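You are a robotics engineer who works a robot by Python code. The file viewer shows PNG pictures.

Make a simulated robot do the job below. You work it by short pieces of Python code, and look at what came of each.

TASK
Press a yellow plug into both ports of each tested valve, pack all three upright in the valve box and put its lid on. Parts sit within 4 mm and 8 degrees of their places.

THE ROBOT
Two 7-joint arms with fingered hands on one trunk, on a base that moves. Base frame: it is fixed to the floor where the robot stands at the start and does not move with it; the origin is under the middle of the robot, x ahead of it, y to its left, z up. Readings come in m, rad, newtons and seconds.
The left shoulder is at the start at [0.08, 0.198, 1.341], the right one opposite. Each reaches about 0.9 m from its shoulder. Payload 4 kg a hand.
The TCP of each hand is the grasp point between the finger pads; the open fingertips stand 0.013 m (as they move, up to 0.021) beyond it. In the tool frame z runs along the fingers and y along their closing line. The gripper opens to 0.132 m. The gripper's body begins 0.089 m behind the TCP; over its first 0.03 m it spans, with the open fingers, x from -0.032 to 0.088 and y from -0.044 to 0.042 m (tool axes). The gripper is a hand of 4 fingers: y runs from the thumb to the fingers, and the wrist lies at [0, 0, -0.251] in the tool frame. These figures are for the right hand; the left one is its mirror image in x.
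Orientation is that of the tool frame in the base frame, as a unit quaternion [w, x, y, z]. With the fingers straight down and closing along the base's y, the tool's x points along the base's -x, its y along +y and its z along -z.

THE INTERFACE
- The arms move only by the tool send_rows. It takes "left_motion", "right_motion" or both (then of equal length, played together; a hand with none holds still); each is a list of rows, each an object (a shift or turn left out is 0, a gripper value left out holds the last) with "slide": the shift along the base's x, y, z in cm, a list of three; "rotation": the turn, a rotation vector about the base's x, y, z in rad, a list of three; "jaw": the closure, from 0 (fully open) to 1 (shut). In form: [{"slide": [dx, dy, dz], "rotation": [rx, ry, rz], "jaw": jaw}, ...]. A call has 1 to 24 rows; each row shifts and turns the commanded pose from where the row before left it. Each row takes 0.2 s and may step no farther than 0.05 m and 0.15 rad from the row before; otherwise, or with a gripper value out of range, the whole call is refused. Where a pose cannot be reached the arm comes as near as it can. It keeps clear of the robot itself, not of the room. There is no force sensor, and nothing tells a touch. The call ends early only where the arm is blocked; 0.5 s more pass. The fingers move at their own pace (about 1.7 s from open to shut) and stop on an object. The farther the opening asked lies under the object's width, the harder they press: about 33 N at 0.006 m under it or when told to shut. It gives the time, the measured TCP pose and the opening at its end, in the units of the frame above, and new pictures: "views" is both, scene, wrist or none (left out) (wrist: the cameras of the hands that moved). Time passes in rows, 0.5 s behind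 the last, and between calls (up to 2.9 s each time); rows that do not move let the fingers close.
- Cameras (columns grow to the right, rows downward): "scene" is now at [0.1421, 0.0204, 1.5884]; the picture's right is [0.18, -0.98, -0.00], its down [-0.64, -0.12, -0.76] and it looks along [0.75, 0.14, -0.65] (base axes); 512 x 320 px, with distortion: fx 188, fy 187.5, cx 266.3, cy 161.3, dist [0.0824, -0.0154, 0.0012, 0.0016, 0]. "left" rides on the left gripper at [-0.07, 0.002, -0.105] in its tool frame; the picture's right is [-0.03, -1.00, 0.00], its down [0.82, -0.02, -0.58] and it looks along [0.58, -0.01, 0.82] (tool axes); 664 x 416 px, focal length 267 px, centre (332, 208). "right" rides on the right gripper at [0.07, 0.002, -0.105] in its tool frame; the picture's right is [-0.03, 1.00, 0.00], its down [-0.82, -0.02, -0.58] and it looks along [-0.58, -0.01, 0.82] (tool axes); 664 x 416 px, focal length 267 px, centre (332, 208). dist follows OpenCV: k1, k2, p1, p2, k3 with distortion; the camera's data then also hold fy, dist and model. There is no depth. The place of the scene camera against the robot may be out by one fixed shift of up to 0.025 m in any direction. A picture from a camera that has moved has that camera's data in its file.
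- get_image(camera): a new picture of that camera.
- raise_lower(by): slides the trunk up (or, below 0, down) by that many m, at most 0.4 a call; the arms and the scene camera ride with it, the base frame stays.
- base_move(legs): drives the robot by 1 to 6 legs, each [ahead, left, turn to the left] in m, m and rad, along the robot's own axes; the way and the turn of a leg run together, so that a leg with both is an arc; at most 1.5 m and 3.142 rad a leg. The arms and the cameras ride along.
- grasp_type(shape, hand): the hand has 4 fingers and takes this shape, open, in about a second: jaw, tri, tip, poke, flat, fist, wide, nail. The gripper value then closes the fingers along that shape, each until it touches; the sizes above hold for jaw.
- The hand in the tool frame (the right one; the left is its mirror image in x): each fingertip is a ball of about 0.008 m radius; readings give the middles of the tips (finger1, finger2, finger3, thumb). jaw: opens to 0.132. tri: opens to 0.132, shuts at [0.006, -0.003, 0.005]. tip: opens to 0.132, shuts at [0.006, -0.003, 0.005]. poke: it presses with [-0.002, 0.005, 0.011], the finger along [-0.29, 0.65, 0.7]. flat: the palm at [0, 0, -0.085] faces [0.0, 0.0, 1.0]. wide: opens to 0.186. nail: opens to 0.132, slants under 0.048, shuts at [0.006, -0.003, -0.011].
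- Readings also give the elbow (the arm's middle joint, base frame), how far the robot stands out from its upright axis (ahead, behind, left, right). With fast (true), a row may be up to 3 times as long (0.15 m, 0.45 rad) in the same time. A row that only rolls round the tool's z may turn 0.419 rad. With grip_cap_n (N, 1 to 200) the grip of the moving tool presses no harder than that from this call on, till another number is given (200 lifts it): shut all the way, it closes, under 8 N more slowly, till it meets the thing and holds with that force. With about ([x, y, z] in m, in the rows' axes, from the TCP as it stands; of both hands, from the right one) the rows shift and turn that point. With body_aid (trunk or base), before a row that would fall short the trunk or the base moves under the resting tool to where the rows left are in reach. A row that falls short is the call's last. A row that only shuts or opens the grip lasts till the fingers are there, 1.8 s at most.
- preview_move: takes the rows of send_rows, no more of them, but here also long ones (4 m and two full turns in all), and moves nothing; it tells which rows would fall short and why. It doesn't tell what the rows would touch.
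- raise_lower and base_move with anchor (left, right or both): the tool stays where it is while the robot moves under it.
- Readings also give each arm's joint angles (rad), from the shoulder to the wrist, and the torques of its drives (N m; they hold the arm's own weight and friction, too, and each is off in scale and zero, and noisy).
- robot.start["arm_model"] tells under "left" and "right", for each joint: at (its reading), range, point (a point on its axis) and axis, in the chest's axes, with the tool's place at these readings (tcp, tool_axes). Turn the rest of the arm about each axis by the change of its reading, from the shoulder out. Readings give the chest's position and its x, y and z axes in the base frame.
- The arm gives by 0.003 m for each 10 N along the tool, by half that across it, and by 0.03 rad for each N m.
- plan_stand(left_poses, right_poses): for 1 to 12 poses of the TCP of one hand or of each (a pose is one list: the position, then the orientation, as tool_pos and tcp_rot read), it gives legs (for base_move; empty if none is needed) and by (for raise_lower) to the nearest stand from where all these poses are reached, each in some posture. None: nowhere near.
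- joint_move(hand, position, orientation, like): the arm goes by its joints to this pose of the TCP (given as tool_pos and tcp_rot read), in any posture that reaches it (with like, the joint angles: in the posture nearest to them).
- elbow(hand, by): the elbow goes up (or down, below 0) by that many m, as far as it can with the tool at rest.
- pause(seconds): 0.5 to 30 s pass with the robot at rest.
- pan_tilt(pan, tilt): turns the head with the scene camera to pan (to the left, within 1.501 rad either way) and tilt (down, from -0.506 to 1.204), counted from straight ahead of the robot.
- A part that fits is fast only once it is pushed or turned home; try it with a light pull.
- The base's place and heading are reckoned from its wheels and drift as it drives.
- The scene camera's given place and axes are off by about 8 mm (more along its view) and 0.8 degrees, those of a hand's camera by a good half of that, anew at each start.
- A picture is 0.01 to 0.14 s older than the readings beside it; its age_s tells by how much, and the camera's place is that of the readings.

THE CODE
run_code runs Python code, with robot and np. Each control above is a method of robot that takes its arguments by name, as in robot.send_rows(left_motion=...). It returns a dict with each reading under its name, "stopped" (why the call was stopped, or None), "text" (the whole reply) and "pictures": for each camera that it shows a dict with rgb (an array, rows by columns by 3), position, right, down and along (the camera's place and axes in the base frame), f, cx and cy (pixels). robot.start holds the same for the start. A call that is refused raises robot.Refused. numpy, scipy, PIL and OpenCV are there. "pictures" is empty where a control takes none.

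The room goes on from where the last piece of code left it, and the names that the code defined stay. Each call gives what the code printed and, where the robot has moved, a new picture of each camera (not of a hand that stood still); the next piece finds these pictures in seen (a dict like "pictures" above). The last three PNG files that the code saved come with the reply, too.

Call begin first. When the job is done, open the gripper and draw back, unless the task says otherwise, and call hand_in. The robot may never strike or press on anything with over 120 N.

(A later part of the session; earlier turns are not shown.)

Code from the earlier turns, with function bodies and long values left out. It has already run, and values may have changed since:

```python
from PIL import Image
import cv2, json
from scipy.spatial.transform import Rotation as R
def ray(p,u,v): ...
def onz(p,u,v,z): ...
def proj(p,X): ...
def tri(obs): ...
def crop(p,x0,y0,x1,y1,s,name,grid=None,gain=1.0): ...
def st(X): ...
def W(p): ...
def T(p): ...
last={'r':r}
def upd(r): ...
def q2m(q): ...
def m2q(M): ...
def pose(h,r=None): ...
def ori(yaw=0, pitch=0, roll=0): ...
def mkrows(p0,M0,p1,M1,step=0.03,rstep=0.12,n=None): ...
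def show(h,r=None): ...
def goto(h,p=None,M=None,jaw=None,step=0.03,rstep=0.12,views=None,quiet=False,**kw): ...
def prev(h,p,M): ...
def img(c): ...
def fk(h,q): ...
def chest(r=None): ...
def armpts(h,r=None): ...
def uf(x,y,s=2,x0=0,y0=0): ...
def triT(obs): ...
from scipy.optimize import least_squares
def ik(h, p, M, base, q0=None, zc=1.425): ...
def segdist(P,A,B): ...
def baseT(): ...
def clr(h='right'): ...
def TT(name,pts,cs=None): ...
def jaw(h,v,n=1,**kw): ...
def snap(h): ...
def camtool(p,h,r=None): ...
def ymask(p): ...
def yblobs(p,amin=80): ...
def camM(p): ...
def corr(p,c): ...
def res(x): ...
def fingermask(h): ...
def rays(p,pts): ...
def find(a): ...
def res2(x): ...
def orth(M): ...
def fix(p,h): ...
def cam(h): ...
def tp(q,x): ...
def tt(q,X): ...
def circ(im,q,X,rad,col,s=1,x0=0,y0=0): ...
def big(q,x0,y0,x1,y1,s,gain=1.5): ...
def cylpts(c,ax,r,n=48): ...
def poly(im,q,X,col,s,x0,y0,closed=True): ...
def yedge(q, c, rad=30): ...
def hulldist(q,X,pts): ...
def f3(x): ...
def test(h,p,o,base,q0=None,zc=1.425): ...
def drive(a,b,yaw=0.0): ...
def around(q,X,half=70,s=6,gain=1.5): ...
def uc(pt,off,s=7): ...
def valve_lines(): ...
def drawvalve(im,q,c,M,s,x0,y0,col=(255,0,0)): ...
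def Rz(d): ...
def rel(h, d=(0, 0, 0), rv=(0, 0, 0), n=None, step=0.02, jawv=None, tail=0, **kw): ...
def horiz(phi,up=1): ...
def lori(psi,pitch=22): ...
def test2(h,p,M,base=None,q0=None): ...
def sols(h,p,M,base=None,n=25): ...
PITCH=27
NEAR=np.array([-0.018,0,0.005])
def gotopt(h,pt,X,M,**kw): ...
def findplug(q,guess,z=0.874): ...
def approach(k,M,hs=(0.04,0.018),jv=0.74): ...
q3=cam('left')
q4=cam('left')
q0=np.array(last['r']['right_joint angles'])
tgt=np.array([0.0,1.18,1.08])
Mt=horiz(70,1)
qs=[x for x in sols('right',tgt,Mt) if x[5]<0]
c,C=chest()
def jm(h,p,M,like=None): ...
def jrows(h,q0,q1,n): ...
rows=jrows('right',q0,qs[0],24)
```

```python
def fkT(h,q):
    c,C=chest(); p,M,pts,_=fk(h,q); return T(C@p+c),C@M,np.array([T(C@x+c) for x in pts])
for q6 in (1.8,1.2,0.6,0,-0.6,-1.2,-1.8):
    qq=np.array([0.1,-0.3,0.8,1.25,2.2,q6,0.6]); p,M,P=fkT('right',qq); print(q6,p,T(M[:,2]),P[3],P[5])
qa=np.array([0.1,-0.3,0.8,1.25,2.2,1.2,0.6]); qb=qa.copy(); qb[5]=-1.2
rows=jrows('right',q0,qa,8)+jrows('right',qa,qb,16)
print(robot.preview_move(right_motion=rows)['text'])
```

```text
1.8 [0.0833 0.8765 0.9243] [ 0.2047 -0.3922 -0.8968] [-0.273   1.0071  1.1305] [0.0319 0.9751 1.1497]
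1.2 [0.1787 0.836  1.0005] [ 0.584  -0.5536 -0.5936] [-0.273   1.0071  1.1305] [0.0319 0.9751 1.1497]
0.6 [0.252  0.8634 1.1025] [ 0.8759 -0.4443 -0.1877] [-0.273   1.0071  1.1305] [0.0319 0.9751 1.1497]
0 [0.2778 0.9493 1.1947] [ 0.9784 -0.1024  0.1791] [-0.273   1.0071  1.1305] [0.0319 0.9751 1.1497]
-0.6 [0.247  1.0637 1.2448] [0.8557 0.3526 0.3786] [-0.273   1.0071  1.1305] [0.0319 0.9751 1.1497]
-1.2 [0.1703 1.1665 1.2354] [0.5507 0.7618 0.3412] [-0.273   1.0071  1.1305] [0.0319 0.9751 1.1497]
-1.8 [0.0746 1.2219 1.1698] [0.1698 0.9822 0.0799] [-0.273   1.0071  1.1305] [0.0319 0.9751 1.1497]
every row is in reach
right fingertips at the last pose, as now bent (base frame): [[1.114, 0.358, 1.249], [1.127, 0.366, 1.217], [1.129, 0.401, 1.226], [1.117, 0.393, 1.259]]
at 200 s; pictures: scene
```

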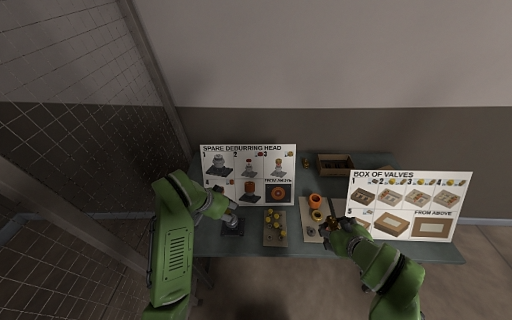

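```python
qa=np.array([0.0,-0.3,1.1,1.45,2.2,1.8,0.6])
for q6 in (1.8,1.2,0.6,0,-0.6,-1.2,-1.8):
    qq=qa.copy(); qq[5]=q6; p,M,P=fkT('right',qq); print(q6,p,T(M[:,2]),P[3],P[5])
qb=qa.copy(); qb[5]=-1.0
rows=jrows('right',q0,qa,5)+jrows('right',qa,qb,19)
print(max(np.linalg.norm(r_['slide']) for r_ in rows),max(np.linalg.norm(r_['rotation']) for r_ in rows))
print(robot.preview_move(right_motion=rows)['text'])
print(armpts('left'))
```

```text
1.8 [0.1821 0.9186 1.165 ] [ 0.6428 -0.3717 -0.6698] [-0.2393  1.0131  1.1695] [0.0206 1.012  1.3333]
1.2 [0.2323 0.8879 1.2794] [ 0.8427 -0.4936 -0.2147] [-0.2393  1.0131  1.1695] [0.0206 1.012  1.3333]
0.6 [0.2451 0.9228 1.4025] [ 0.8935 -0.3546  0.2752] [-0.2393  1.0131  1.1695] [0.0206 1.012  1.3333]
0 [0.216  1.0111 1.4913] [ 0.7775 -0.0034  0.6288] [-0.2393  1.0131  1.1695] [0.0206 1.012  1.3333]
-0.6 [0.155  1.1219 1.5149] [0.5351 0.4375 0.7227] [-0.2393  1.0131  1.1695] [0.0206 1.012  1.3333]
-1.2 [0.0837 1.2165 1.465 ] [0.251  0.8139 0.5239] [-0.2393  1.0131  1.1695] [0.0206 1.012  1.3333]
-1.8 [0.0268 1.2619 1.359 ] [0.0246 0.9944 0.102 ] [-0.2393  1.0131  1.1695] [0.0206 1.012  1.3333]
4.86590196635261 0.14736111071587324
every row is in reach
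right fingertips at the last pose, as now bent (base frame): [[1.101, 0.429, 1.507], [1.123, 0.428, 1.479], [1.124, 0.464, 1.477], [1.102, 0.465, 1.506]]
[[-0.3338  1.4085  1.5211]
 [-0.3337  1.4086  1.421 ]
 [-0.4011  1.4118  1.2673]
 [-0.2905  1.4065  1.136 ]
 [-0.1955  1.4019  1.1782]
 [-0.0471  1.3947  1.323 ]
 [-0.0212  1.3765  1.2606]
 [ 0.046   1.3293  1.0988]]
at 200 s; pictures: scene
```

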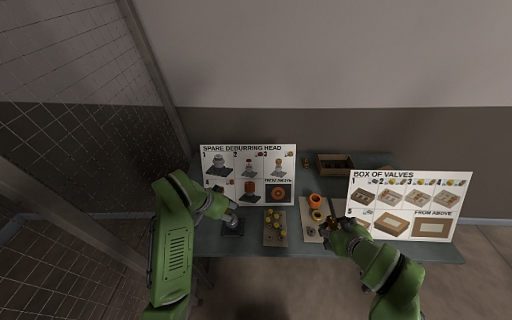

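```python
QA=np.array([0.0,-0.35,1.1,1.4,2.2,0.9,0.6]); QB=QA.copy(); QB[5]=-0.9
for t in (0.25,0.5,0.75,1): print(fkT('right',q0*(1-t)+QA*t)[0])
rows=jrows('right',q0,QA,10)+jrows('right',QA,QB,14)
t=robot.preview_move(right_motion=rows)['text']; print(t[:100])
if t.startswith('every'):
    r=upd(robot.send_rows(right_motion=rows)); show('right')
```

```text
[0.0545 0.9506 1.1176]
[0.1268 0.9154 1.1584]
[0.1912 0.897  1.2175]
[0.2462 0.8974 1.289 ]
every row is in reach
right fingertips at the last pose, as now bent (base frame): [[1.1, 0.393, 1.4
right T [0.1403 1.1735 1.4571] z-axis [0.4655 0.6374 0.6141] y-axis [ 0.8587 -0.4932 -0.139 ] open 0.0237 q [-0.005, -0.48, 1.283, 1.251, 2.297, -0.932, 0.482] stopped None
at 205 s; pictures: scene, right
```

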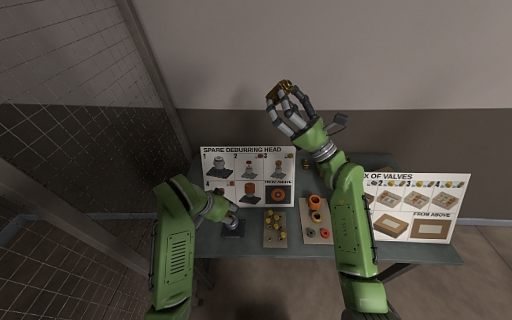

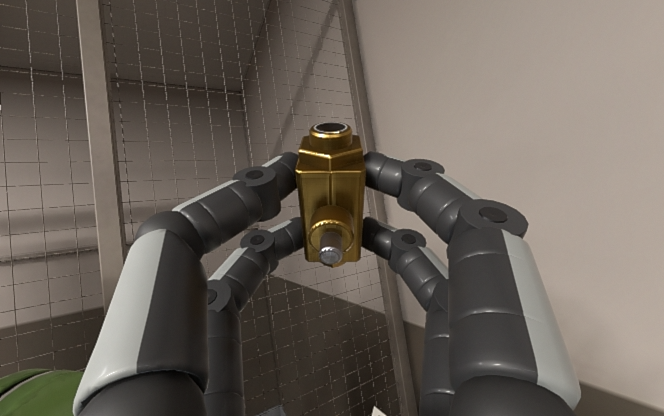

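```python
PP=np.array([0.07,1.19,1.01]); PHI=74
goto('right',[0.07,1.15,1.25],horiz(PHI,1))
goto('right',[0.07,1.16,1.03],horiz(PHI,1))
goto('right',PP,horiz(PHI,1)); print(armpts('right'))
Ml=lori(-55,PITCH)
gotopt('left',NEAR,PP+[0.0,0.005,0.037+0.017+0.03],Ml,step=0.02)
ql=cam('left'); qr=cam('right')
Image.fromarray(np.hstack([big(ql,230,30,400,220,4,1.8),big(qr,245,10,415,200,4,1.5)])).save('a.png')
```

```text
right T [0.0659 1.1519 1.2492] z-axis [0.2747 0.9615 0.002 ] y-axis [ 0.9615 -0.2747 -0.0055] open 0.0236 q [0.302, -0.546, 1.23, 1.244, 2.215, -1.946, 0.993] stopped None
right T [0.0736 1.1616 1.0301] z-axis [0.2748 0.9615 0.0023] y-axis [ 0.9615 -0.2748  0.0059] open 0.0236 q [0.271, -0.295, 0.775, 0.855, 2.189, -1.911, 0.374] stopped None
right T [0.0699 1.1895 1.0122] z-axis [ 0.272   0.9623 -0.0039] y-axis [ 0.9623 -0.272  -0.0032] open 0.0236 q [0.192, -0.288, 0.731, 0.843, 2.154, -1.803, 0.279] stopped None
[[-0.3333  1.0141  1.5292]
 [-0.3334  1.0141  1.4291]
 [-0.3803  1.0233  1.2682]
 [-0.2778  1.0029  1.1318]
 [-0.1959  0.9866  1.0698]
 [-0.0006  0.9477  1.0113]
 [ 0.0185  1.015   1.0111]
 [ 0.068   1.1895  1.0104]]
left T [0.0807 1.1826 1.1078] z-axis [ 0.2571 -0.3716 -0.8921] y-axis [-0.8156 -0.5785  0.0059] open 0.0077 q [-0.363, -0.049, 0.7, 1.676, 2.452, 2.471, 0.169] stopped None
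at 213 s; pictures: scene, right, left, a.png
```

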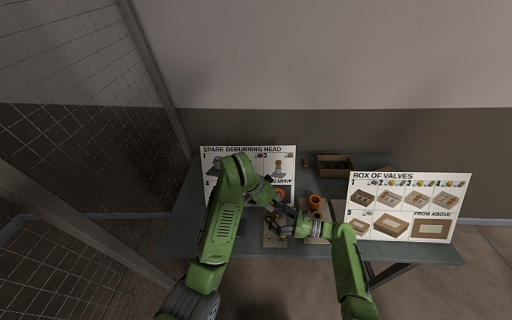

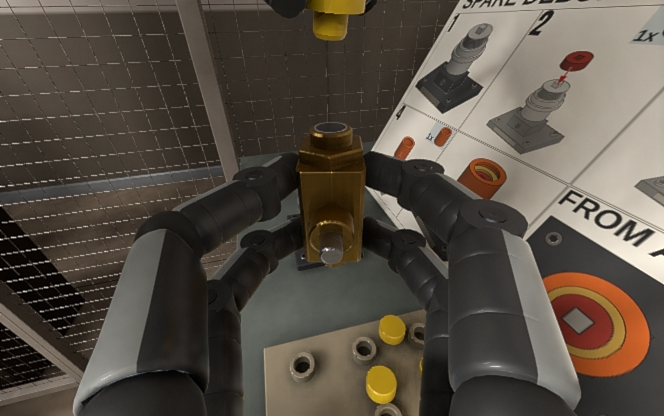

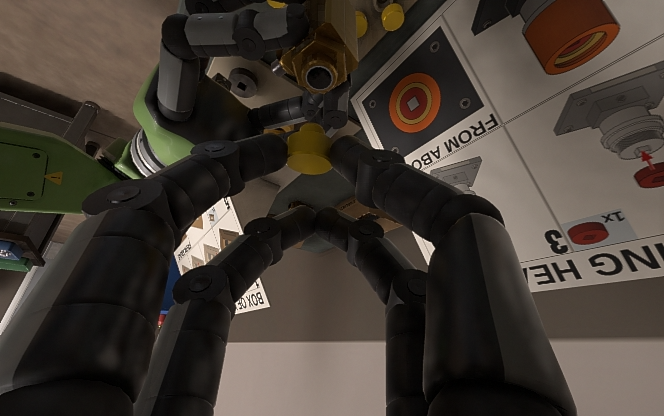

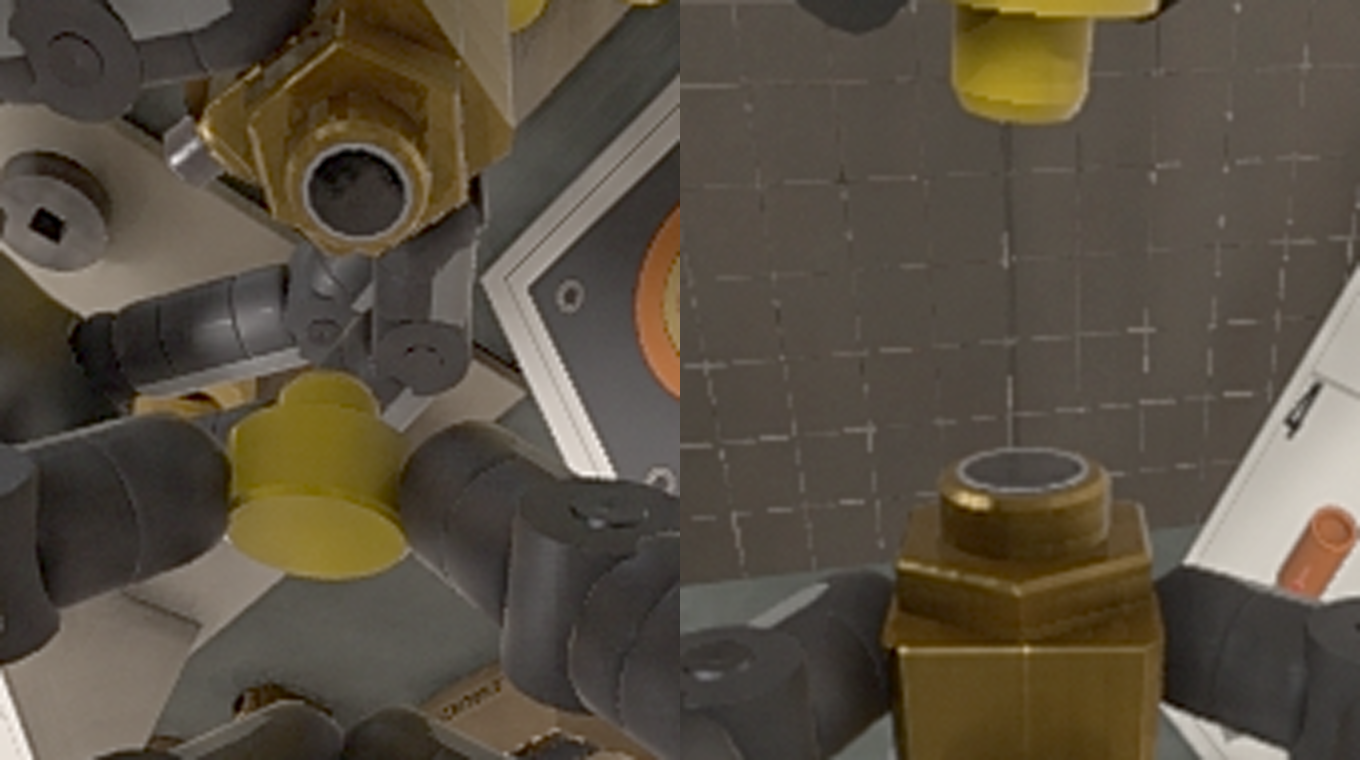

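```python
from scipy.ndimage import map_coordinates as mc, gaussian_filter as gf
from scipy.optimize import minimize
rel('left',[0,0,-0.018],step=0.009,jawv=1.0,grip_cap_n=20,tail=3); print(last['r']['left_fingertips'])
ql=cam('left'); qr=cam('right')
def ringfit(q,X,ax,rad=0.0064,srch=6):
    # returns pixel centre offset-corrected point: best image shift of the projected silver ring
    rgb=q['rgb'].astype(float); g=rgb[...,2]    # blue: bright on the steel ring, dark on brass and bore
    g=gf(g,0.5)
    ring=proj(q,cylpts(X,ax,rad,60)); inn=proj(q,cylpts(X,ax,rad-0.0016,60)); out=proj(q,cylpts(X,ax,rad+0.0014,60)); c=proj(q,X)
    def sc(d):
        s_=d[2] if len(d)>2 else 1
        f=lambda P:mc(g,[(P[:,1]-c[1])*s_+c[1]+d[1],(P[:,0]-c[0])*s_+c[0]+d[0]],order=1)
        return -np.mean(np.clip(f(ring)-np.maximum(f(inn),f(out)),-10,40))
    G=[(sc([i,j]),i,j) for i in np.arange(-srch,srch+.1,0.5) for j in np.arange(-srch,srch+.1,0.5)]
    _,i,j=min(G); s=minimize(sc,[i,j,1.0],method='Nelder-Mead',options=dict(initial_simplex=np.array([i,j,1.0])+np.vstack([np.zeros(3),np.diag([.4,.4,.03])])))
    return c+s.x[:2],s.x[2],-s.fun
UP=np.array([0,0,1.])
g=tp(qr,[0.037,0.0,0.005])
ul,sl,el=ringfit(ql,g,UP); ur,sr,er=ringfit(qr,g,qr['M'][:,0]); print(ul,sl,el,ur,sr,er)
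X,e=tri([(ql,*ul),(qr,*ur)]); print('port',T(X),e,'in right tool',tt(qr,X))
def drawplug(im,q,c,ax,s,x0,y0,col=(255,0,0)):
    ax=np.array(ax)/np.linalg.norm(ax)
    for z,r_ in ((0.005,.0103),(-0.005,.0103),(-0.005,.0053),(-0.016,.0053)): poly(im,q,cylpts(c+ax*z,ax,r_),col,s,x0,y0)
pc=tp(ql,NEAR)-UP*0.002
o=[]
for q in (ql,qr):
    im,x0,y0=around(q,X+UP*0.012,45 if q is ql else 60,8 if q is ql else 6,1.8); s_=8 if q is ql else 6; print(x0,y0)
    poly(im,q,cylpts(X,UP,0.0064),(0,255,255),s_,x0,y0); o.append(im)
Image.fromarray(np.hstack(o)).save('a.png')
```

```text
[[-0.0177, 0.0166, 0.0052], [0.0182, 0.0034, 0.0055], [0.0172, -0.0074, 0.0061], [-0.0183, -0.0125, 0.0053]]
[316.742  102.8322] 1.002096960190113 31.306753336866407 [330.1474 126.6499] 0.9977825492254945 23.832892451156397
port [0.0712 1.1969 1.0487] [0.0004906421538459227, 0.0004906421538457563] in right tool [0.0374 0.0003 0.0071]
269 76
270 35
at 214 s; pictures: scene, left, a.png
```

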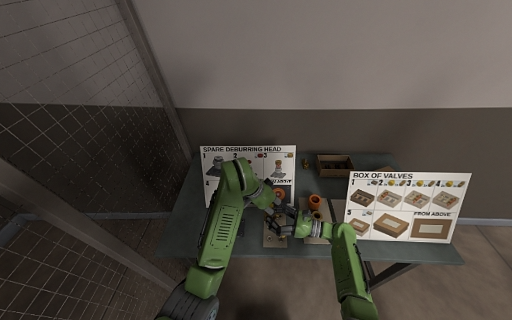

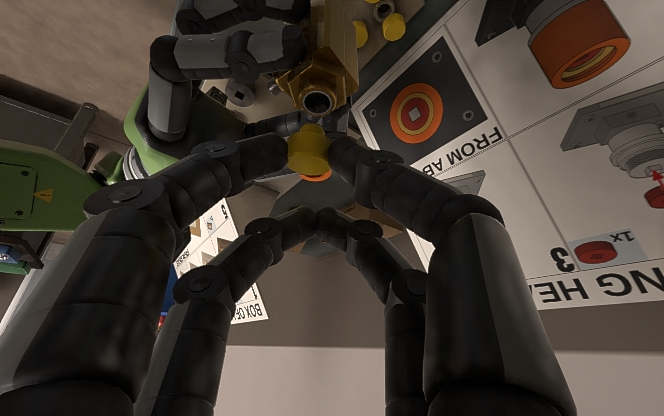

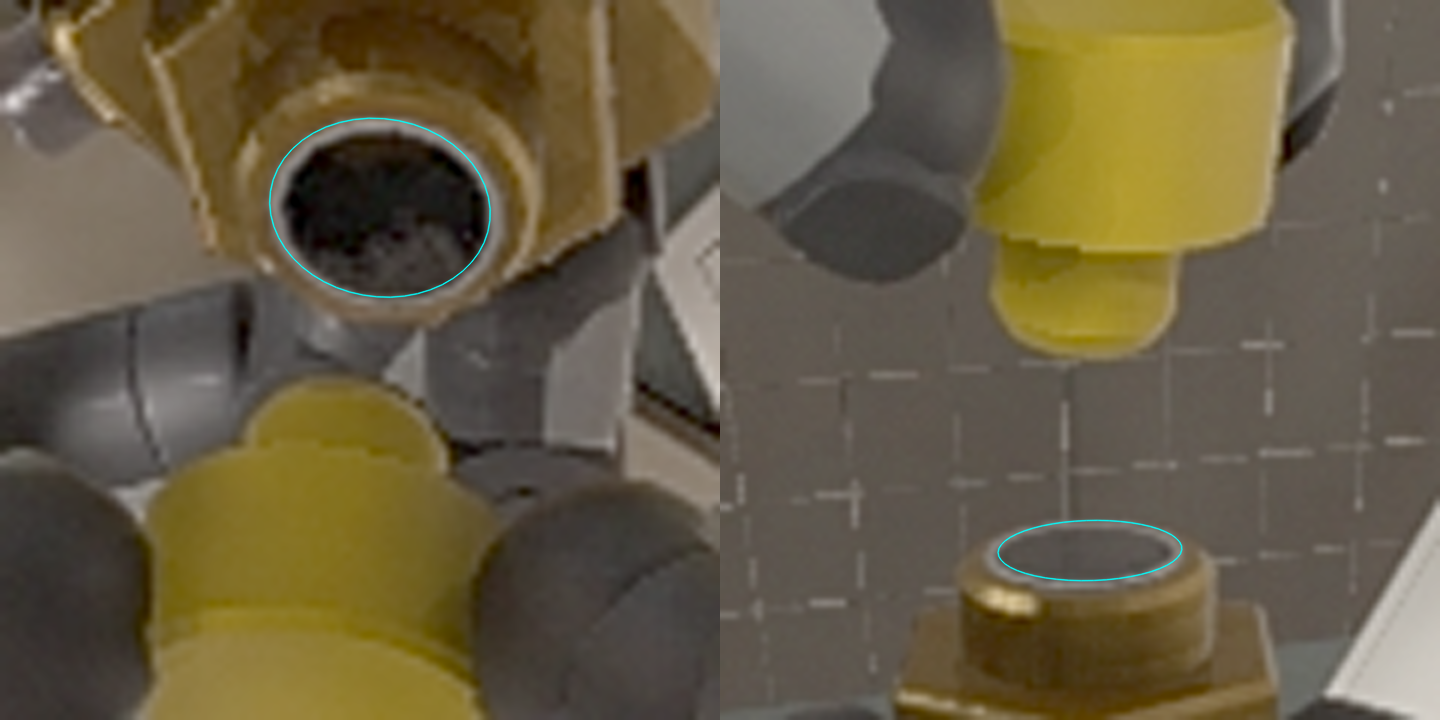

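```python
PD=dict(rh=0.0104,hh=0.0105,rs=0.0057,ls=0.0105,ch=0.0012)
def plugparts(c,ax,D):
    ax=np.array(ax)/np.linalg.norm(ax); h=D['hh']/2
    head=np.vstack([cylpts(c+ax*h,ax,D['rh']-0.0006),cylpts(c+ax*(h-0.0006),ax,D['rh']),cylpts(c-ax*h,ax,D['rh'])])
    stem=np.vstack([cylpts(c,ax,D['rs']),cylpts(c-ax*(h+D['ls']-D['ch']),ax,D['rs']),cylpts(c-ax*(h+D['ls']),ax,D['rs']-D['ch'])])
    return head,stem
def outline(q,c,ax,D,sp_=1.5):
    parts=plugparts(c,ax,D); out=[]
    for k,X in enumerate(parts):
        u=proj(q,X); hh=u[cv2.convexHull(u.astype(np.float32),returnPoints=False)[:,0]]; hh=np.vstack([hh,hh[:1]])
        L=np.r_[0,np.cumsum(np.linalg.norm(np.diff(hh,axis=0),axis=1))]; s=np.arange(0,L[-1],sp_)
        f=lambda s:np.c_[np.interp(s%L[-1],L,hh[:,0]),np.interp(s%L[-1],L,hh[:,1])]
        P=f(s); t=f(s+0.7)-f(s-0.7); n=np.c_[t[:,1],-t[:,0]]; n/=np.linalg.norm(n,axis=1)[:,None]
        n*=np.sign(((P-hh.mean(0))*n).sum(1))[:,None]
        ok=hulldist(q,parts[1-k],P)>1.5
        out.append((P[ok],n[ok]))
    return out
def fingersegs(ql,tips):
    S=[]
    for t in tips:
        t=np.array(t); sg=np.sign(t[1]); S.append((tp(ql,t),tp(ql,t+[0,sg*0.02,-0.017])))
    return S
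def occluded(q,P,segs,c):
    d=rays(q,P); o=q['position']; dc=np.linalg.norm(c-o); bad=np.zeros(len(P),bool)
    for A,B in segs:
        for t in np.linspace(0,1,6):
            X=A*(1-t)+B*t-o; al=d@X; bad|=(np.linalg.norm(np.cross(d,X),axis=1)<0.0092)&(al<dc+0.005)
    return bad
def edges(q,c,ax,D,segs,rng=3):
    rgb=q['rgb'].astype(float); y=gf((rgb[...,0]+rgb[...,1])/2-rgb[...,2],0.4); E=[]
    for P,n in outline(q,c,ax,D):
        ok=~occluded(q,P,segs,c)&(P[:,1]>4); P=P[ok]; n=n[ok]; ts=np.arange(-rng-0.8,rng+0.81,0.1); pts=[]
        for p,nn in zip(P,n):
            Q=p+np.outer(ts,nn); v=mc(y,[Q[:,1],Q[:,0]],order=1); dv=v[:-16]-v[16:]; k=np.argmax(dv)
            if 0<k<len(dv)-1 and dv[k]>14 and v[k]>35:
                w=np.clip(dv-0.6*dv[k],0,None)*(np.abs(np.arange(len(dv))-k)<14); pts.append(p+nn*(w@ts[8:-8])/w.sum())
        E.append(np.array(pts).reshape(-1,2))
    return E
def fitplug(qs,c,ax,segs,D=None,free=(),rngs=(7,4,2.5,2),prior=None):
    D=dict(D or PD); c=np.array(c); ax=np.array(ax,float); c0=c.copy(); ax0=ax.copy(); prior=prior or (0.004,0.2)
    for rng in rngs:
        E=[edges(q,c,ax,D,segs,rng) for q in qs]
        def un(x):
            D2=dict(D); D2.update({k:D[k]+x[6+i] for i,k in enumerate(free)}); a=R.from_rotvec(x[3:6]*50).apply(ax); return c+x[:3],a,D2
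        def f(x):
            cc,a,D2=un(x); parts=plugparts(cc,a,D2); o=[hulldist(q,X,e) for q,Eq in zip(qs,E) for X,e in zip(parts,Eq) if len(e)]
            return np.concatenate(o+[(cc-c0)/prior[0]*0.4,(a-ax0)/prior[1]*0.4,x[3:6]*10,x[6:]*100])
        s=least_squares(f,np.zeros(6+len(free)),loss='soft_l1',f_scale=0.4,x_scale=0.001,max_nfev=30); c,ax,D=un(s.x)
    return c,ax,D,E,np.median(np.abs(s.fun))
def tipof(c,ax,D=None):
    D=D or PD; return c-ax*(D['hh']/2+D['ls'])
def snapcams(ql,qr,ul,ur):
    X,e=tri([(ql,*ul),(qr,*ur)]); out=[]
    for q,u in ((ql,ul),(qr,ur)):
        o,d=ray(q,*u); q=dict(q); sh=X-(o+d*((X-o)@d)); q['position']=q['position']+sh; q['tcp']=q['tcp']+sh; out.append(q)
    return out[0],out[1],X,e
def showfit(qs,c,ax,D,E,X,name='a.png',pax=UP):
    o=[]
    for i,q in enumerate(qs):
        hf,s_=(45,7) if q['h']=='left' else (63,5)
        im,x0,y0=around(q,(X+c)/2,hf,s_,1.8)
        poly(im,q,cylpts(X,pax,0.0064),(0,255,255),s_,x0,y0)
        for P,n in outline(q,c,ax,D):
            for p in P: cv2.circle(im,tuple(int(v) for v in (p-[x0,y0]+0.5)*s_),1,(255,0,0),-1)
        if E:
            for e in E[i]:
                for p in e: cv2.circle(im,tuple(int(v) for v in (p-[x0,y0]+0.5)*s_),1,(0,0,255),-1)
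        o.append(im)
    Image.fromarray(np.hstack(o)).save(name)
ql2,qr2,X,e=snapcams(ql,qr,ul,ur)
segs=fingersegs(ql2,last['r']['left_fingertips'])
c,ax,D,E,err=fitplug([ql2,qr2],tp(ql2,NEAR)-UP*0.002,UP,segs,free=('rh','hh','rs','ls'))
print(D,err,'axis',T(ax),'tip-port',T(tipof(c,ax,D)-X),'c in tool',tt(ql2,c))
showfit([ql2,qr2],c,ax,D,E,X)
```

```text
{'rh': np.float64(0.010411625377521199), 'hh': np.float64(0.012745912964949115), 'rs': np.float64(0.005485467753159436), 'ls': np.float64(0.007340831804875082), 'ch': 0.0012} 0.2781370871599904 axis [ 0.1246 -0.0137  0.9921] tip-port [-0.0007 -0.0031  0.0146] c in tool [-0.0176  0.0004  0.0057]
at 214 s; pictures: a.png
```

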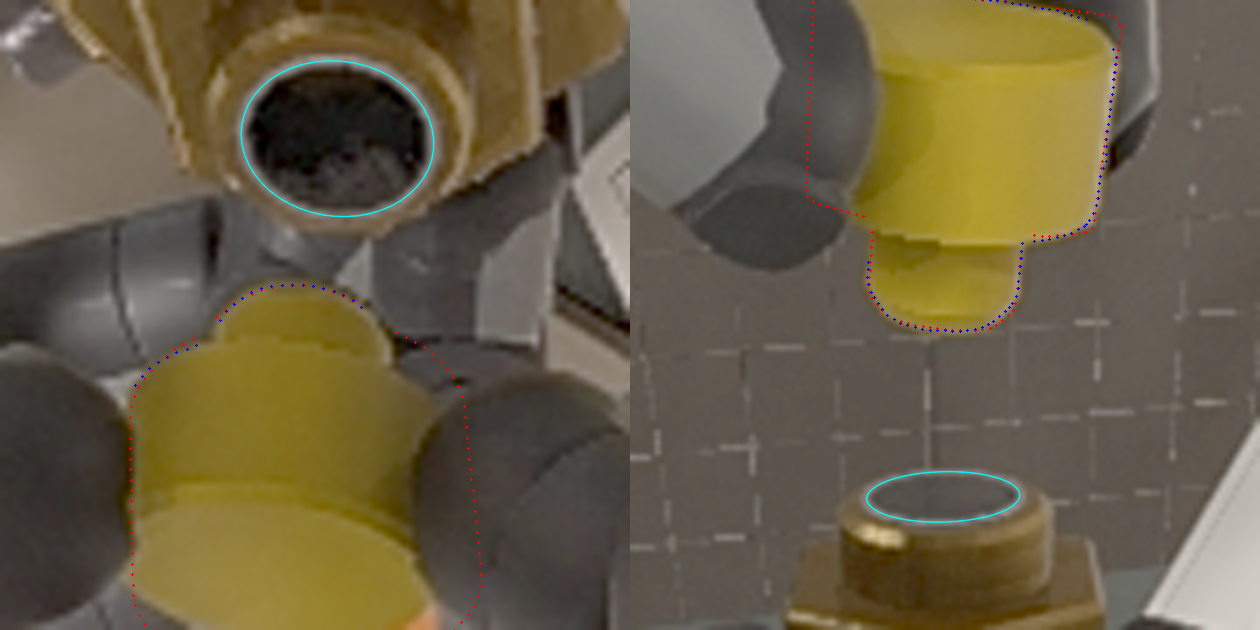

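```python
PD=dict(rh=0.010,hh=0.012,rs=0.0055,ls=0.008,ch=0.001)
def occluded(q,P,segs,c):
    d=rays(q,P); o=q['position']; dc=np.linalg.norm(c-o); bad=np.zeros(len(P),bool)
    for A,B in segs:
        for t in np.linspace(0,1,6):
            X=A*(1-t)+B*t-o; al=d@X; bad|=(np.linalg.norm(np.cross(d,X),axis=1)<0.0083)&(al<dc+0.004)
    return bad
def showfit(qs,c,ax,D,E,X,name='a.png',pax=UP):
    o=[]
    for i,q in enumerate(qs):
        hf,s_=(50,7) if q['h']=='left' else (70,5)
        im,x0,y0=around(q,0.3*X+0.7*c,hf,s_,1.8)
        poly(im,q,cylpts(X,pax,0.0064),(0,255,255),s_,x0,y0)
        poly(im,q,cylpts(c+ax*D['hh']/2,ax,D['rh']-0.0003),(255,0,255),s_,x0,y0)
        for P,n in outline(q,c,ax,D):
            for p in P: cv2.circle(im,tuple(int(v) for v in (p-[x0,y0]+0.5)*s_),1,(255,0,0),-1)
        if E:
            for e in E[i]:
                for p in e: cv2.circle(im,tuple(int(v) for v in (p-[x0,y0]+0.5)*s_),1,(0,0,255),-1)
        o.append(im)
    Image.fromarray(np.hstack(o)).save(name)
tips=np.array(last['r']['left_fingertips']); 
segs=fingersegs(ql2,[[-0.018,0.0158,0.005],[-0.018,-0.0138,0.005]])
c,ax,D,E,err=fitplug([ql2,qr2],c,ax,segs,rngs=(4,3,2.5,2))
print(err,'axis',T(ax),'tip-port',T(tipof(c,ax,D)-X),'c in tool',tt(ql2,c))
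showfit([ql2,qr2],c,ax,D,E,X)
c_,ax_,D_,E_,err=fitplug([ql2,qr2],c,ax,segs,rngs=(3,2.5,2),free=('rh','hh','rs','ls'))
print(D_,err,'axis',T(ax_),'tip-port',T(tipof(c_,ax_,D_)-X),'c in tool',tt(ql2,c_))
```

```text
0.3398005580146024 axis [ 0.1442 -0.0265  0.9892] tip-port [-0.0006 -0.0031  0.0146] c in tool [-0.0171  0.0002  0.0056]
{'rh': np.float64(0.010468810207767996), 'hh': np.float64(0.012357742748114157), 'rs': np.float64(0.005504664403293941), 'ls': np.float64(0.007327483596489531), 'ch': 0.001} 0.260845288063706 axis [ 0.111  -0.0345  0.9932] tip-port [-0.0006 -0.0031  0.0148] c in tool [-0.0174  0.0007  0.0058]
at 214 s; pictures: a.png
```

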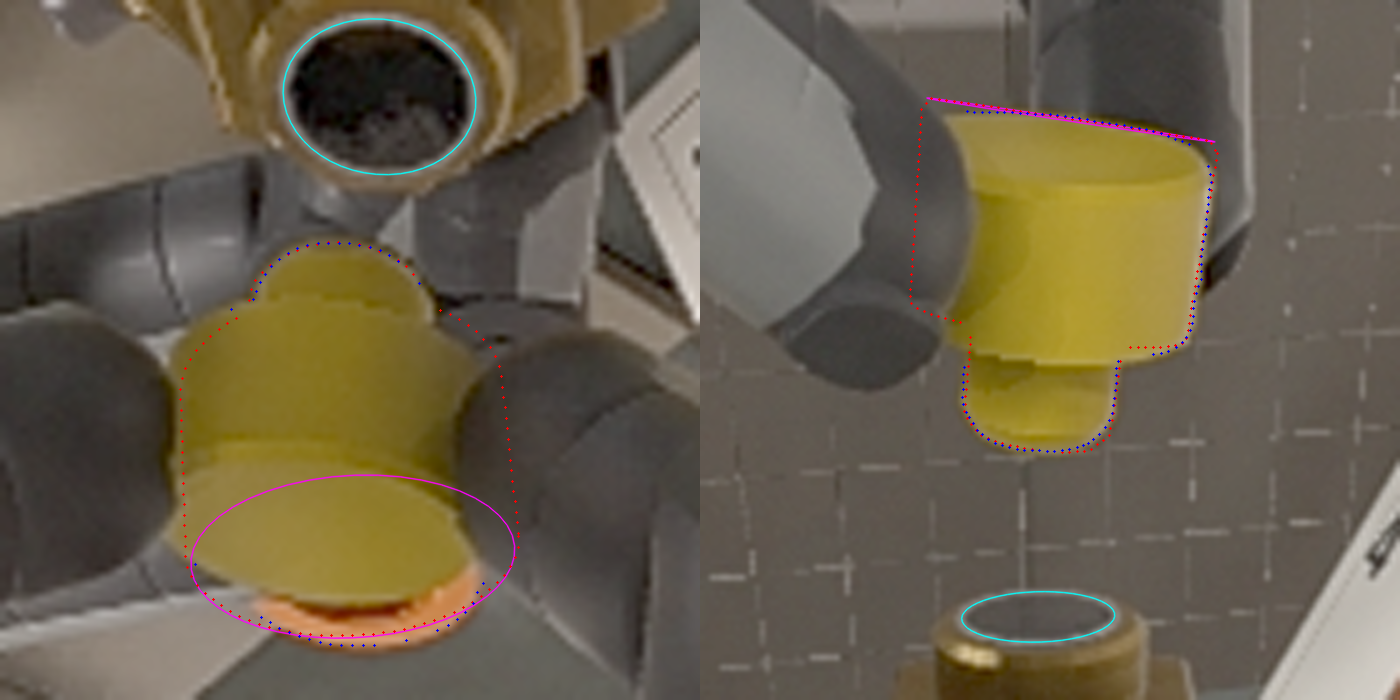

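```python
def edges(q,c,ax,D,segs,rng=3):
    rgb=q['rgb'].astype(float); y=gf(1.8*rgb[...,1]-0.8*rgb[...,0]-rgb[...,2],0.4); E=[]
    for P,n in outline(q,c,ax,D):
        ok=~occluded(q,P,segs,c)&(P[:,1]>4); P=P[ok]; n=n[ok]; ts=np.arange(-rng-0.8,rng+0.81,0.1); pts=[]
        for p,nn in zip(P,n):
            Q=p+np.outer(ts,nn); v=mc(y,[Q[:,1],Q[:,0]],order=1); dv=v[:-16]-v[16:]; k=np.argmax(dv)
            if 0<k<len(dv)-1 and dv[k]>9 and v[k]>20:
                w=np.clip(dv-0.6*dv[k],0,None)*(np.abs(np.arange(len(dv))-k)<14); pts.append(p+nn*(w@ts[8:-8])/w.sum())
        E.append(np.array(pts).reshape(-1,2))
    return E
PD=dict(rh=0.010,hh=0.010,rs=0.0055,ls=0.009,ch=0.001)
c,ax,D,E,err=fitplug([ql2,qr2],c-W([0,0.002,0]),W([0.05,-0.2,1]),segs,rngs=(6,4,3,2.5,2),free=('rh','hh','rs','ls'))
print(D,err,'axis',T(ax),'tip-port',T(tipof(c,ax,D)-X),'c in tool',tt(ql2,c))
showfit([ql2,qr2],c,ax,D,E,X)
```

```text
{'rh': np.float64(0.010729204210528948), 'hh': np.float64(0.009243142440212468), 'rs': np.float64(0.0055378744228351505), 'ls': np.float64(0.00827386865701759), 'ch': 0.001} 0.17252935955109194 axis [ 0.0157 -0.2383  0.9927] tip-port [-0.0002 -0.0016  0.0151] c in tool [-0.0172  0.002   0.0062]
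at 214 s; pictures: a.png
```

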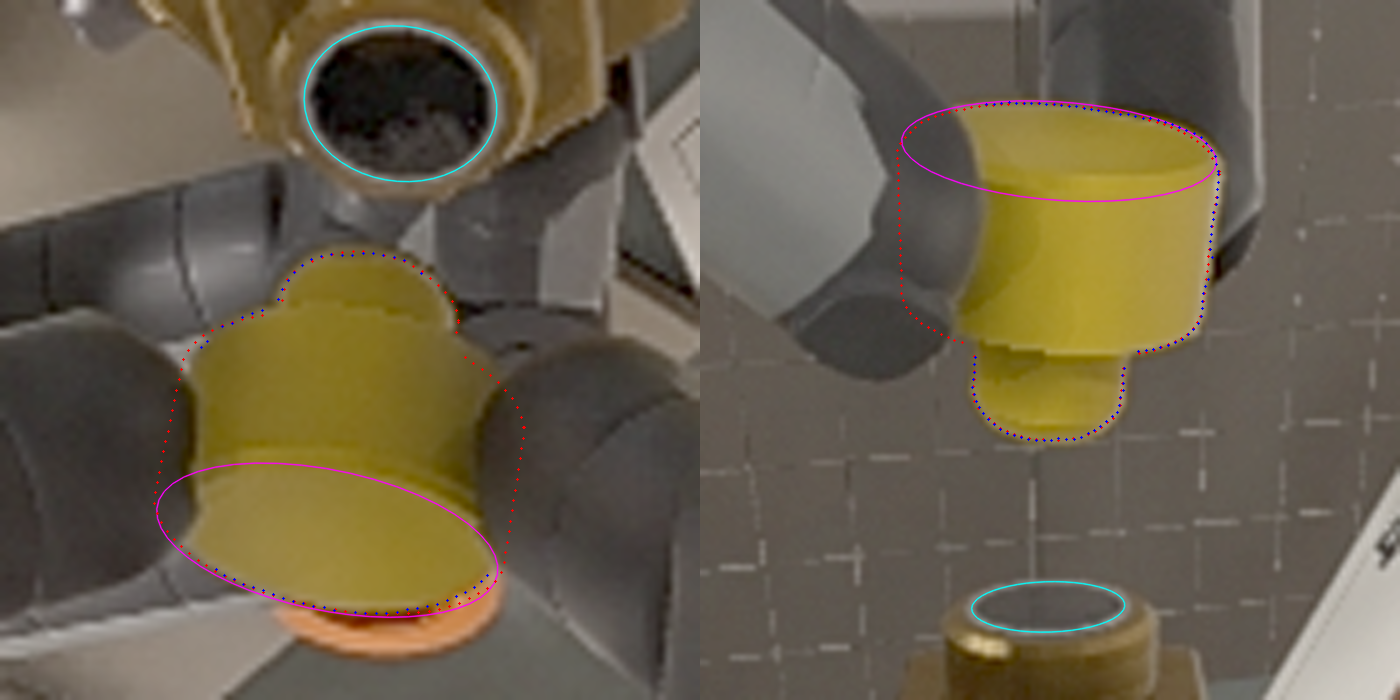

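```python
PD=dict(rh=0.0106,hh=0.0096,rs=0.0055,ls=0.0083,ch=0.001)
ST={'c':tt(ql2,c),'ax':ql2['M'].T@ax/np.linalg.norm(ax),'port':tt(qr2,X)}
def measure(show_=True,side=1,rngs=(5,3,2.5,2)):
    ql=cam('left'); qr=cam('right'); pax=qr['M'][:,0]*side
    g=tp(qr,ST['port'])
    ul,sl,el=ringfit(ql,g,pax,srch=5); ur,sr,er=ringfit(qr,g,pax,srch=3)
    ql,qr,X,e=snapcams(ql,qr,ul,ur)
    t=last['r']['left_fingertips']; segs=fingersegs(ql,[[-0.018,t[0][1],0.005],[-0.018,t[3][1],0.005]])
    c,ax,D,E,err=fitplug([ql,qr],tp(ql,ST['c']),ql['M']@ST['ax'],segs,rngs=rngs); ax=ax/np.linalg.norm(ax)
    print('ring',round(sl,2),round(el),round(sr,2),round(er),'gap',round(e[0]*2000,1),'port in R',tt(qr,X),'| fit',round(err,2),'c in L',tt(ql,c),'ax in L',ql['M'].T@ax)
    print('tip-port mm',T(tipof(c,ax)-X)*1000,'ax-pax deg',np.degrees(T(ax-pax)))
    ST.update(c=tt(ql,c),ax=ql['M'].T@ax,ql=ql,qr=qr,X=X,cw=c,axw=ax,pax=pax)
    if show_: showfit([ql,qr],c,ax,D,E,X,pax=pax)
def align(gap,rot=True,step=0.005):
    ql=ST['ql']; tip=tipof(ST['cw'],ST['axw']); rv=np.cross(ST['axw'],ST['pax']) if rot else np.zeros(3)
    if np.linalg.norm(rv)>0: rv=rv/np.linalg.norm(rv)*np.arcsin(np.linalg.norm(rv))
    newtcp=ST['X']+ST['pax']*gap+R.from_rotvec(rv).apply(ql['tcp']-tip)
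    return rel('left',T(newtcp-ql['tcp']),T(rv),step=step,tail=1)
ST.update(ql=ql2,X=X,cw=c,axw=ax/np.linalg.norm(ax),pax=qr2['M'][:,0])
align(0.007); show('left'); measure()
```

```text
left T [0.0774 1.19   1.0846] z-axis [ 0.2675 -0.5538 -0.7885] y-axis [-0.8171 -0.5641  0.119 ] open 0.0085 q [-0.225, -0.04, 0.454, 1.864, 2.852, 2.238, 0.311] stopped None
ring 1.01 18 1.03 21 gap 1.0 port in R [0.0378 0.     0.0052] | fit 0.31 c in L [-0.0168  0.0018  0.008 ] ax in L [ 0.599   0.0672 -0.7979]
tip-port mm [-1.5923 -1.0331  6.5935] ax-pax deg [ 1.9557  1.9756 -0.0815]
at 215 s; pictures: scene, left, a.png
```

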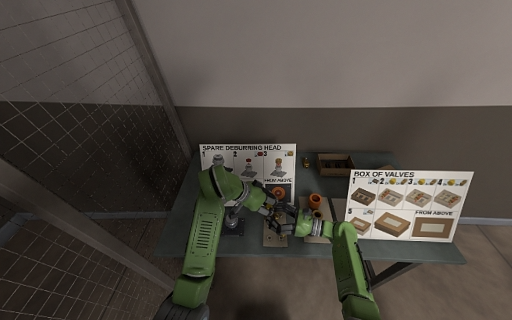

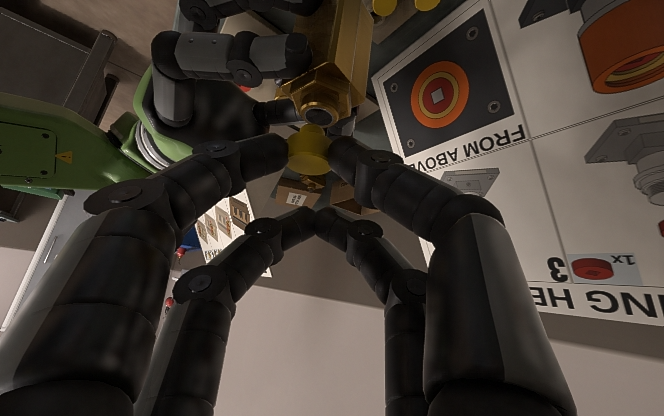

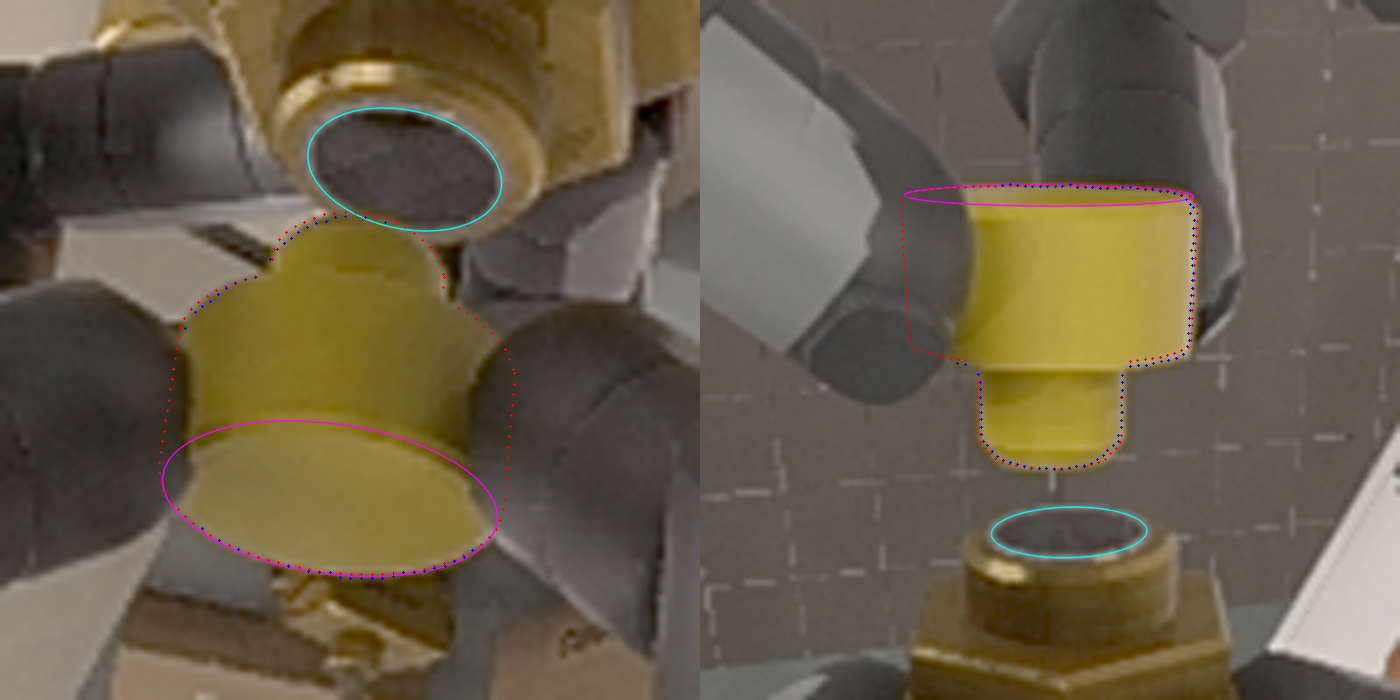

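```python
def align(gap,rot=1.0,step=0.005,spin=0):
    ql=ST['ql']; tip=tipof(ST['cw'],ST['axw']); rv=np.cross(ST['axw'],ST['pax'])*rot
    if np.linalg.norm(rv)>0: rv=rv/np.linalg.norm(rv)*np.arcsin(np.linalg.norm(rv))
    Rr=R.from_rotvec(ST['pax']*np.radians(spin))*R.from_rotvec(rv)
    newtcp=ST['X']+ST['pax']*gap+Rr.apply(ql['tcp']-tip)
    return rel('left',T(newtcp-ql['tcp']),T(Rr.as_rotvec()),step=step,tail=1)
align(0.006,rot=0.7,spin=16); show('left'); measure(False)
align(0.004,rot=0); measure()
```

```text
left T [0.0797 1.1924 1.0853] z-axis [ 0.4286 -0.4372 -0.7907] y-axis [-0.6287 -0.7728  0.0866] open 0.0085 q [-0.332, -0.112, 0.442, 1.977, 2.707, 2.089, 0.663] stopped None
ring 1.02 19 1.03 21 gap 0.9 port in R [ 0.0373 -0.      0.0065] | fit 0.12 c in L [-0.0166  0.002   0.008 ] ax in L [ 0.6083  0.0825 -0.7894]
tip-port mm [0.3874 0.254  7.2237] ax-pax deg [-0.0928 -0.0868  0.0004]
ring 0.99 15 1.03 20 gap 0.8 port in R [ 0.0372 -0.      0.0069] | fit 0.18 c in L [-0.017   0.0018  0.0072] ax in L [ 0.6118  0.0845 -0.7865]
tip-port mm [-0.1398 -0.0561  3.6889] ax-pax deg [ 0.0797 -0.3882 -0.0004]
at 216 s; pictures: scene, left, a.png
```

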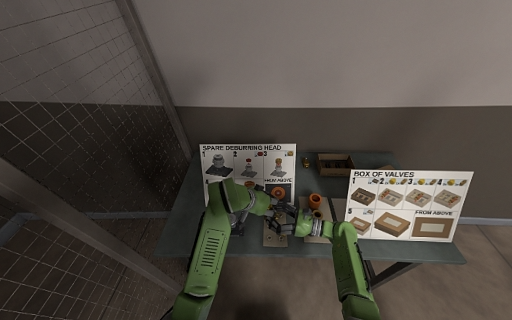

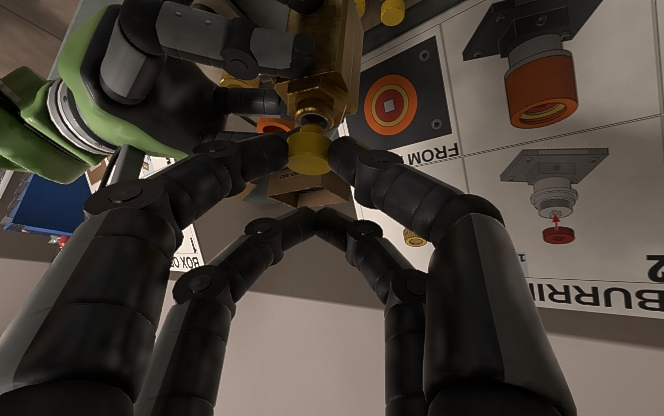

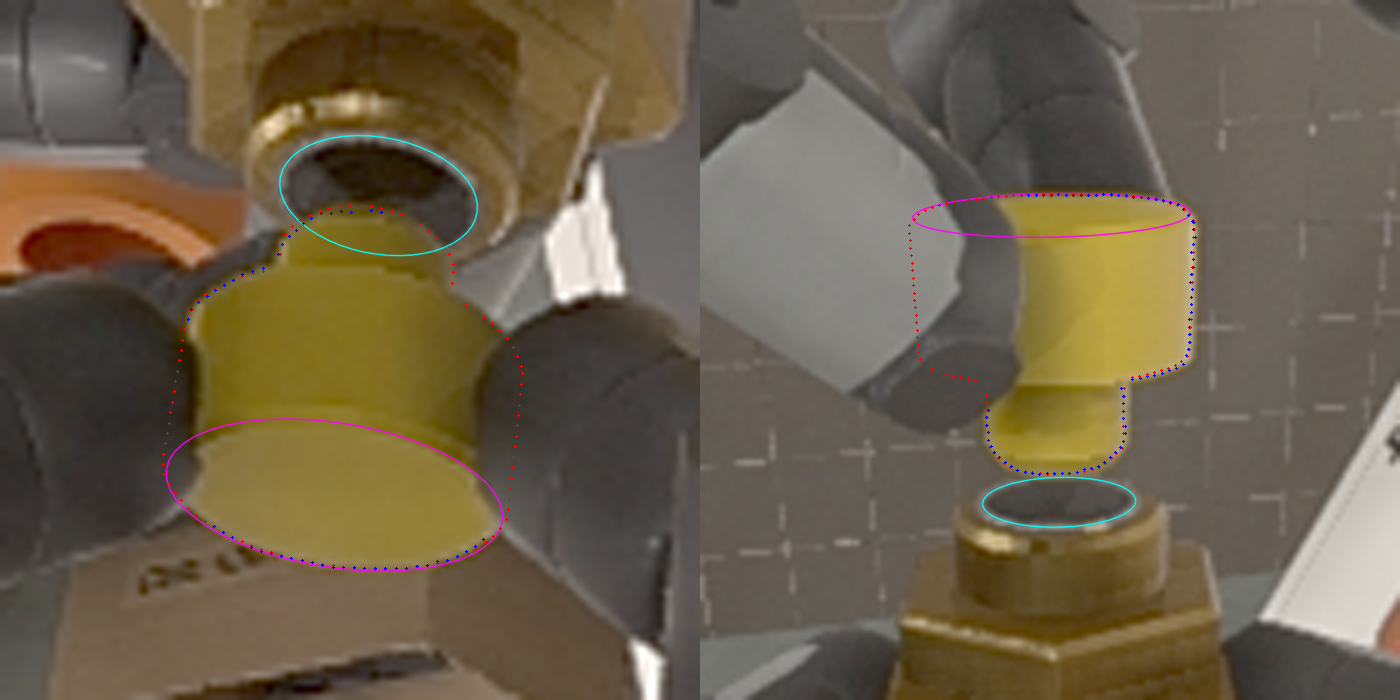

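```python
def torq(h,n=3):
    return np.mean([upd(robot.pause(seconds=0.5))[h+'_joint torques'] for i in range(n)],0)
def force(h,dt):
    c,C=chest(); p,M,pts,axs=fk(h,last['r'][h+'_joint angles'])
    J=np.array([np.cross(axs[i],p-pts[i]) for i in range(7)])
    return T(C@np.linalg.lstsq(J,-np.array(dt),rcond=None)[0])
def pair(gain=1.7):
    ql=cam('left'); qr=cam('right')
    return np.hstack([big(ql,262,85,362,185,4,gain),big(qr,280,55,380,155,4,gain)]),ql,qr
t0r=torq('right'); t0l=torq('left'); ims=[]
for d in (0.005,0.003,0.003):
    rel('left',[0.00005,0,-d],step=0.0015,tail=1)
    im,ql,qr=pair(); ims.append(im)
    print(d,'F on right',force('right',torq('right',2)-t0r),'F on left',force('left',np.array(last['r']['left_joint torques'])-t0l),T(ql['tcp']),T(qr['tcp']))
Image.fromarray(np.vstack(ims)).save('a.png')
```

```text
0.005 F on right [ 0.6976 -0.0044 -1.7624] F on left [-0.505   0.0004  1.8087] [0.0807 1.192  1.0771] [0.0689 1.1903 1.011 ]
0.003 F on right [ 0.865  -0.8852 -3.1232] F on left [-0.6119 -0.1173  2.8163] [0.0799 1.1933 1.075 ] [0.069  1.19   1.0108]
0.003 F on right [ 0.9792 -0.7672 -4.8194] F on left [-0.8667  0.4134  4.5187] [0.08   1.1926 1.0732] [0.0691 1.1904 1.0102]
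at 226 s; pictures: scene, right, left, a.png
```

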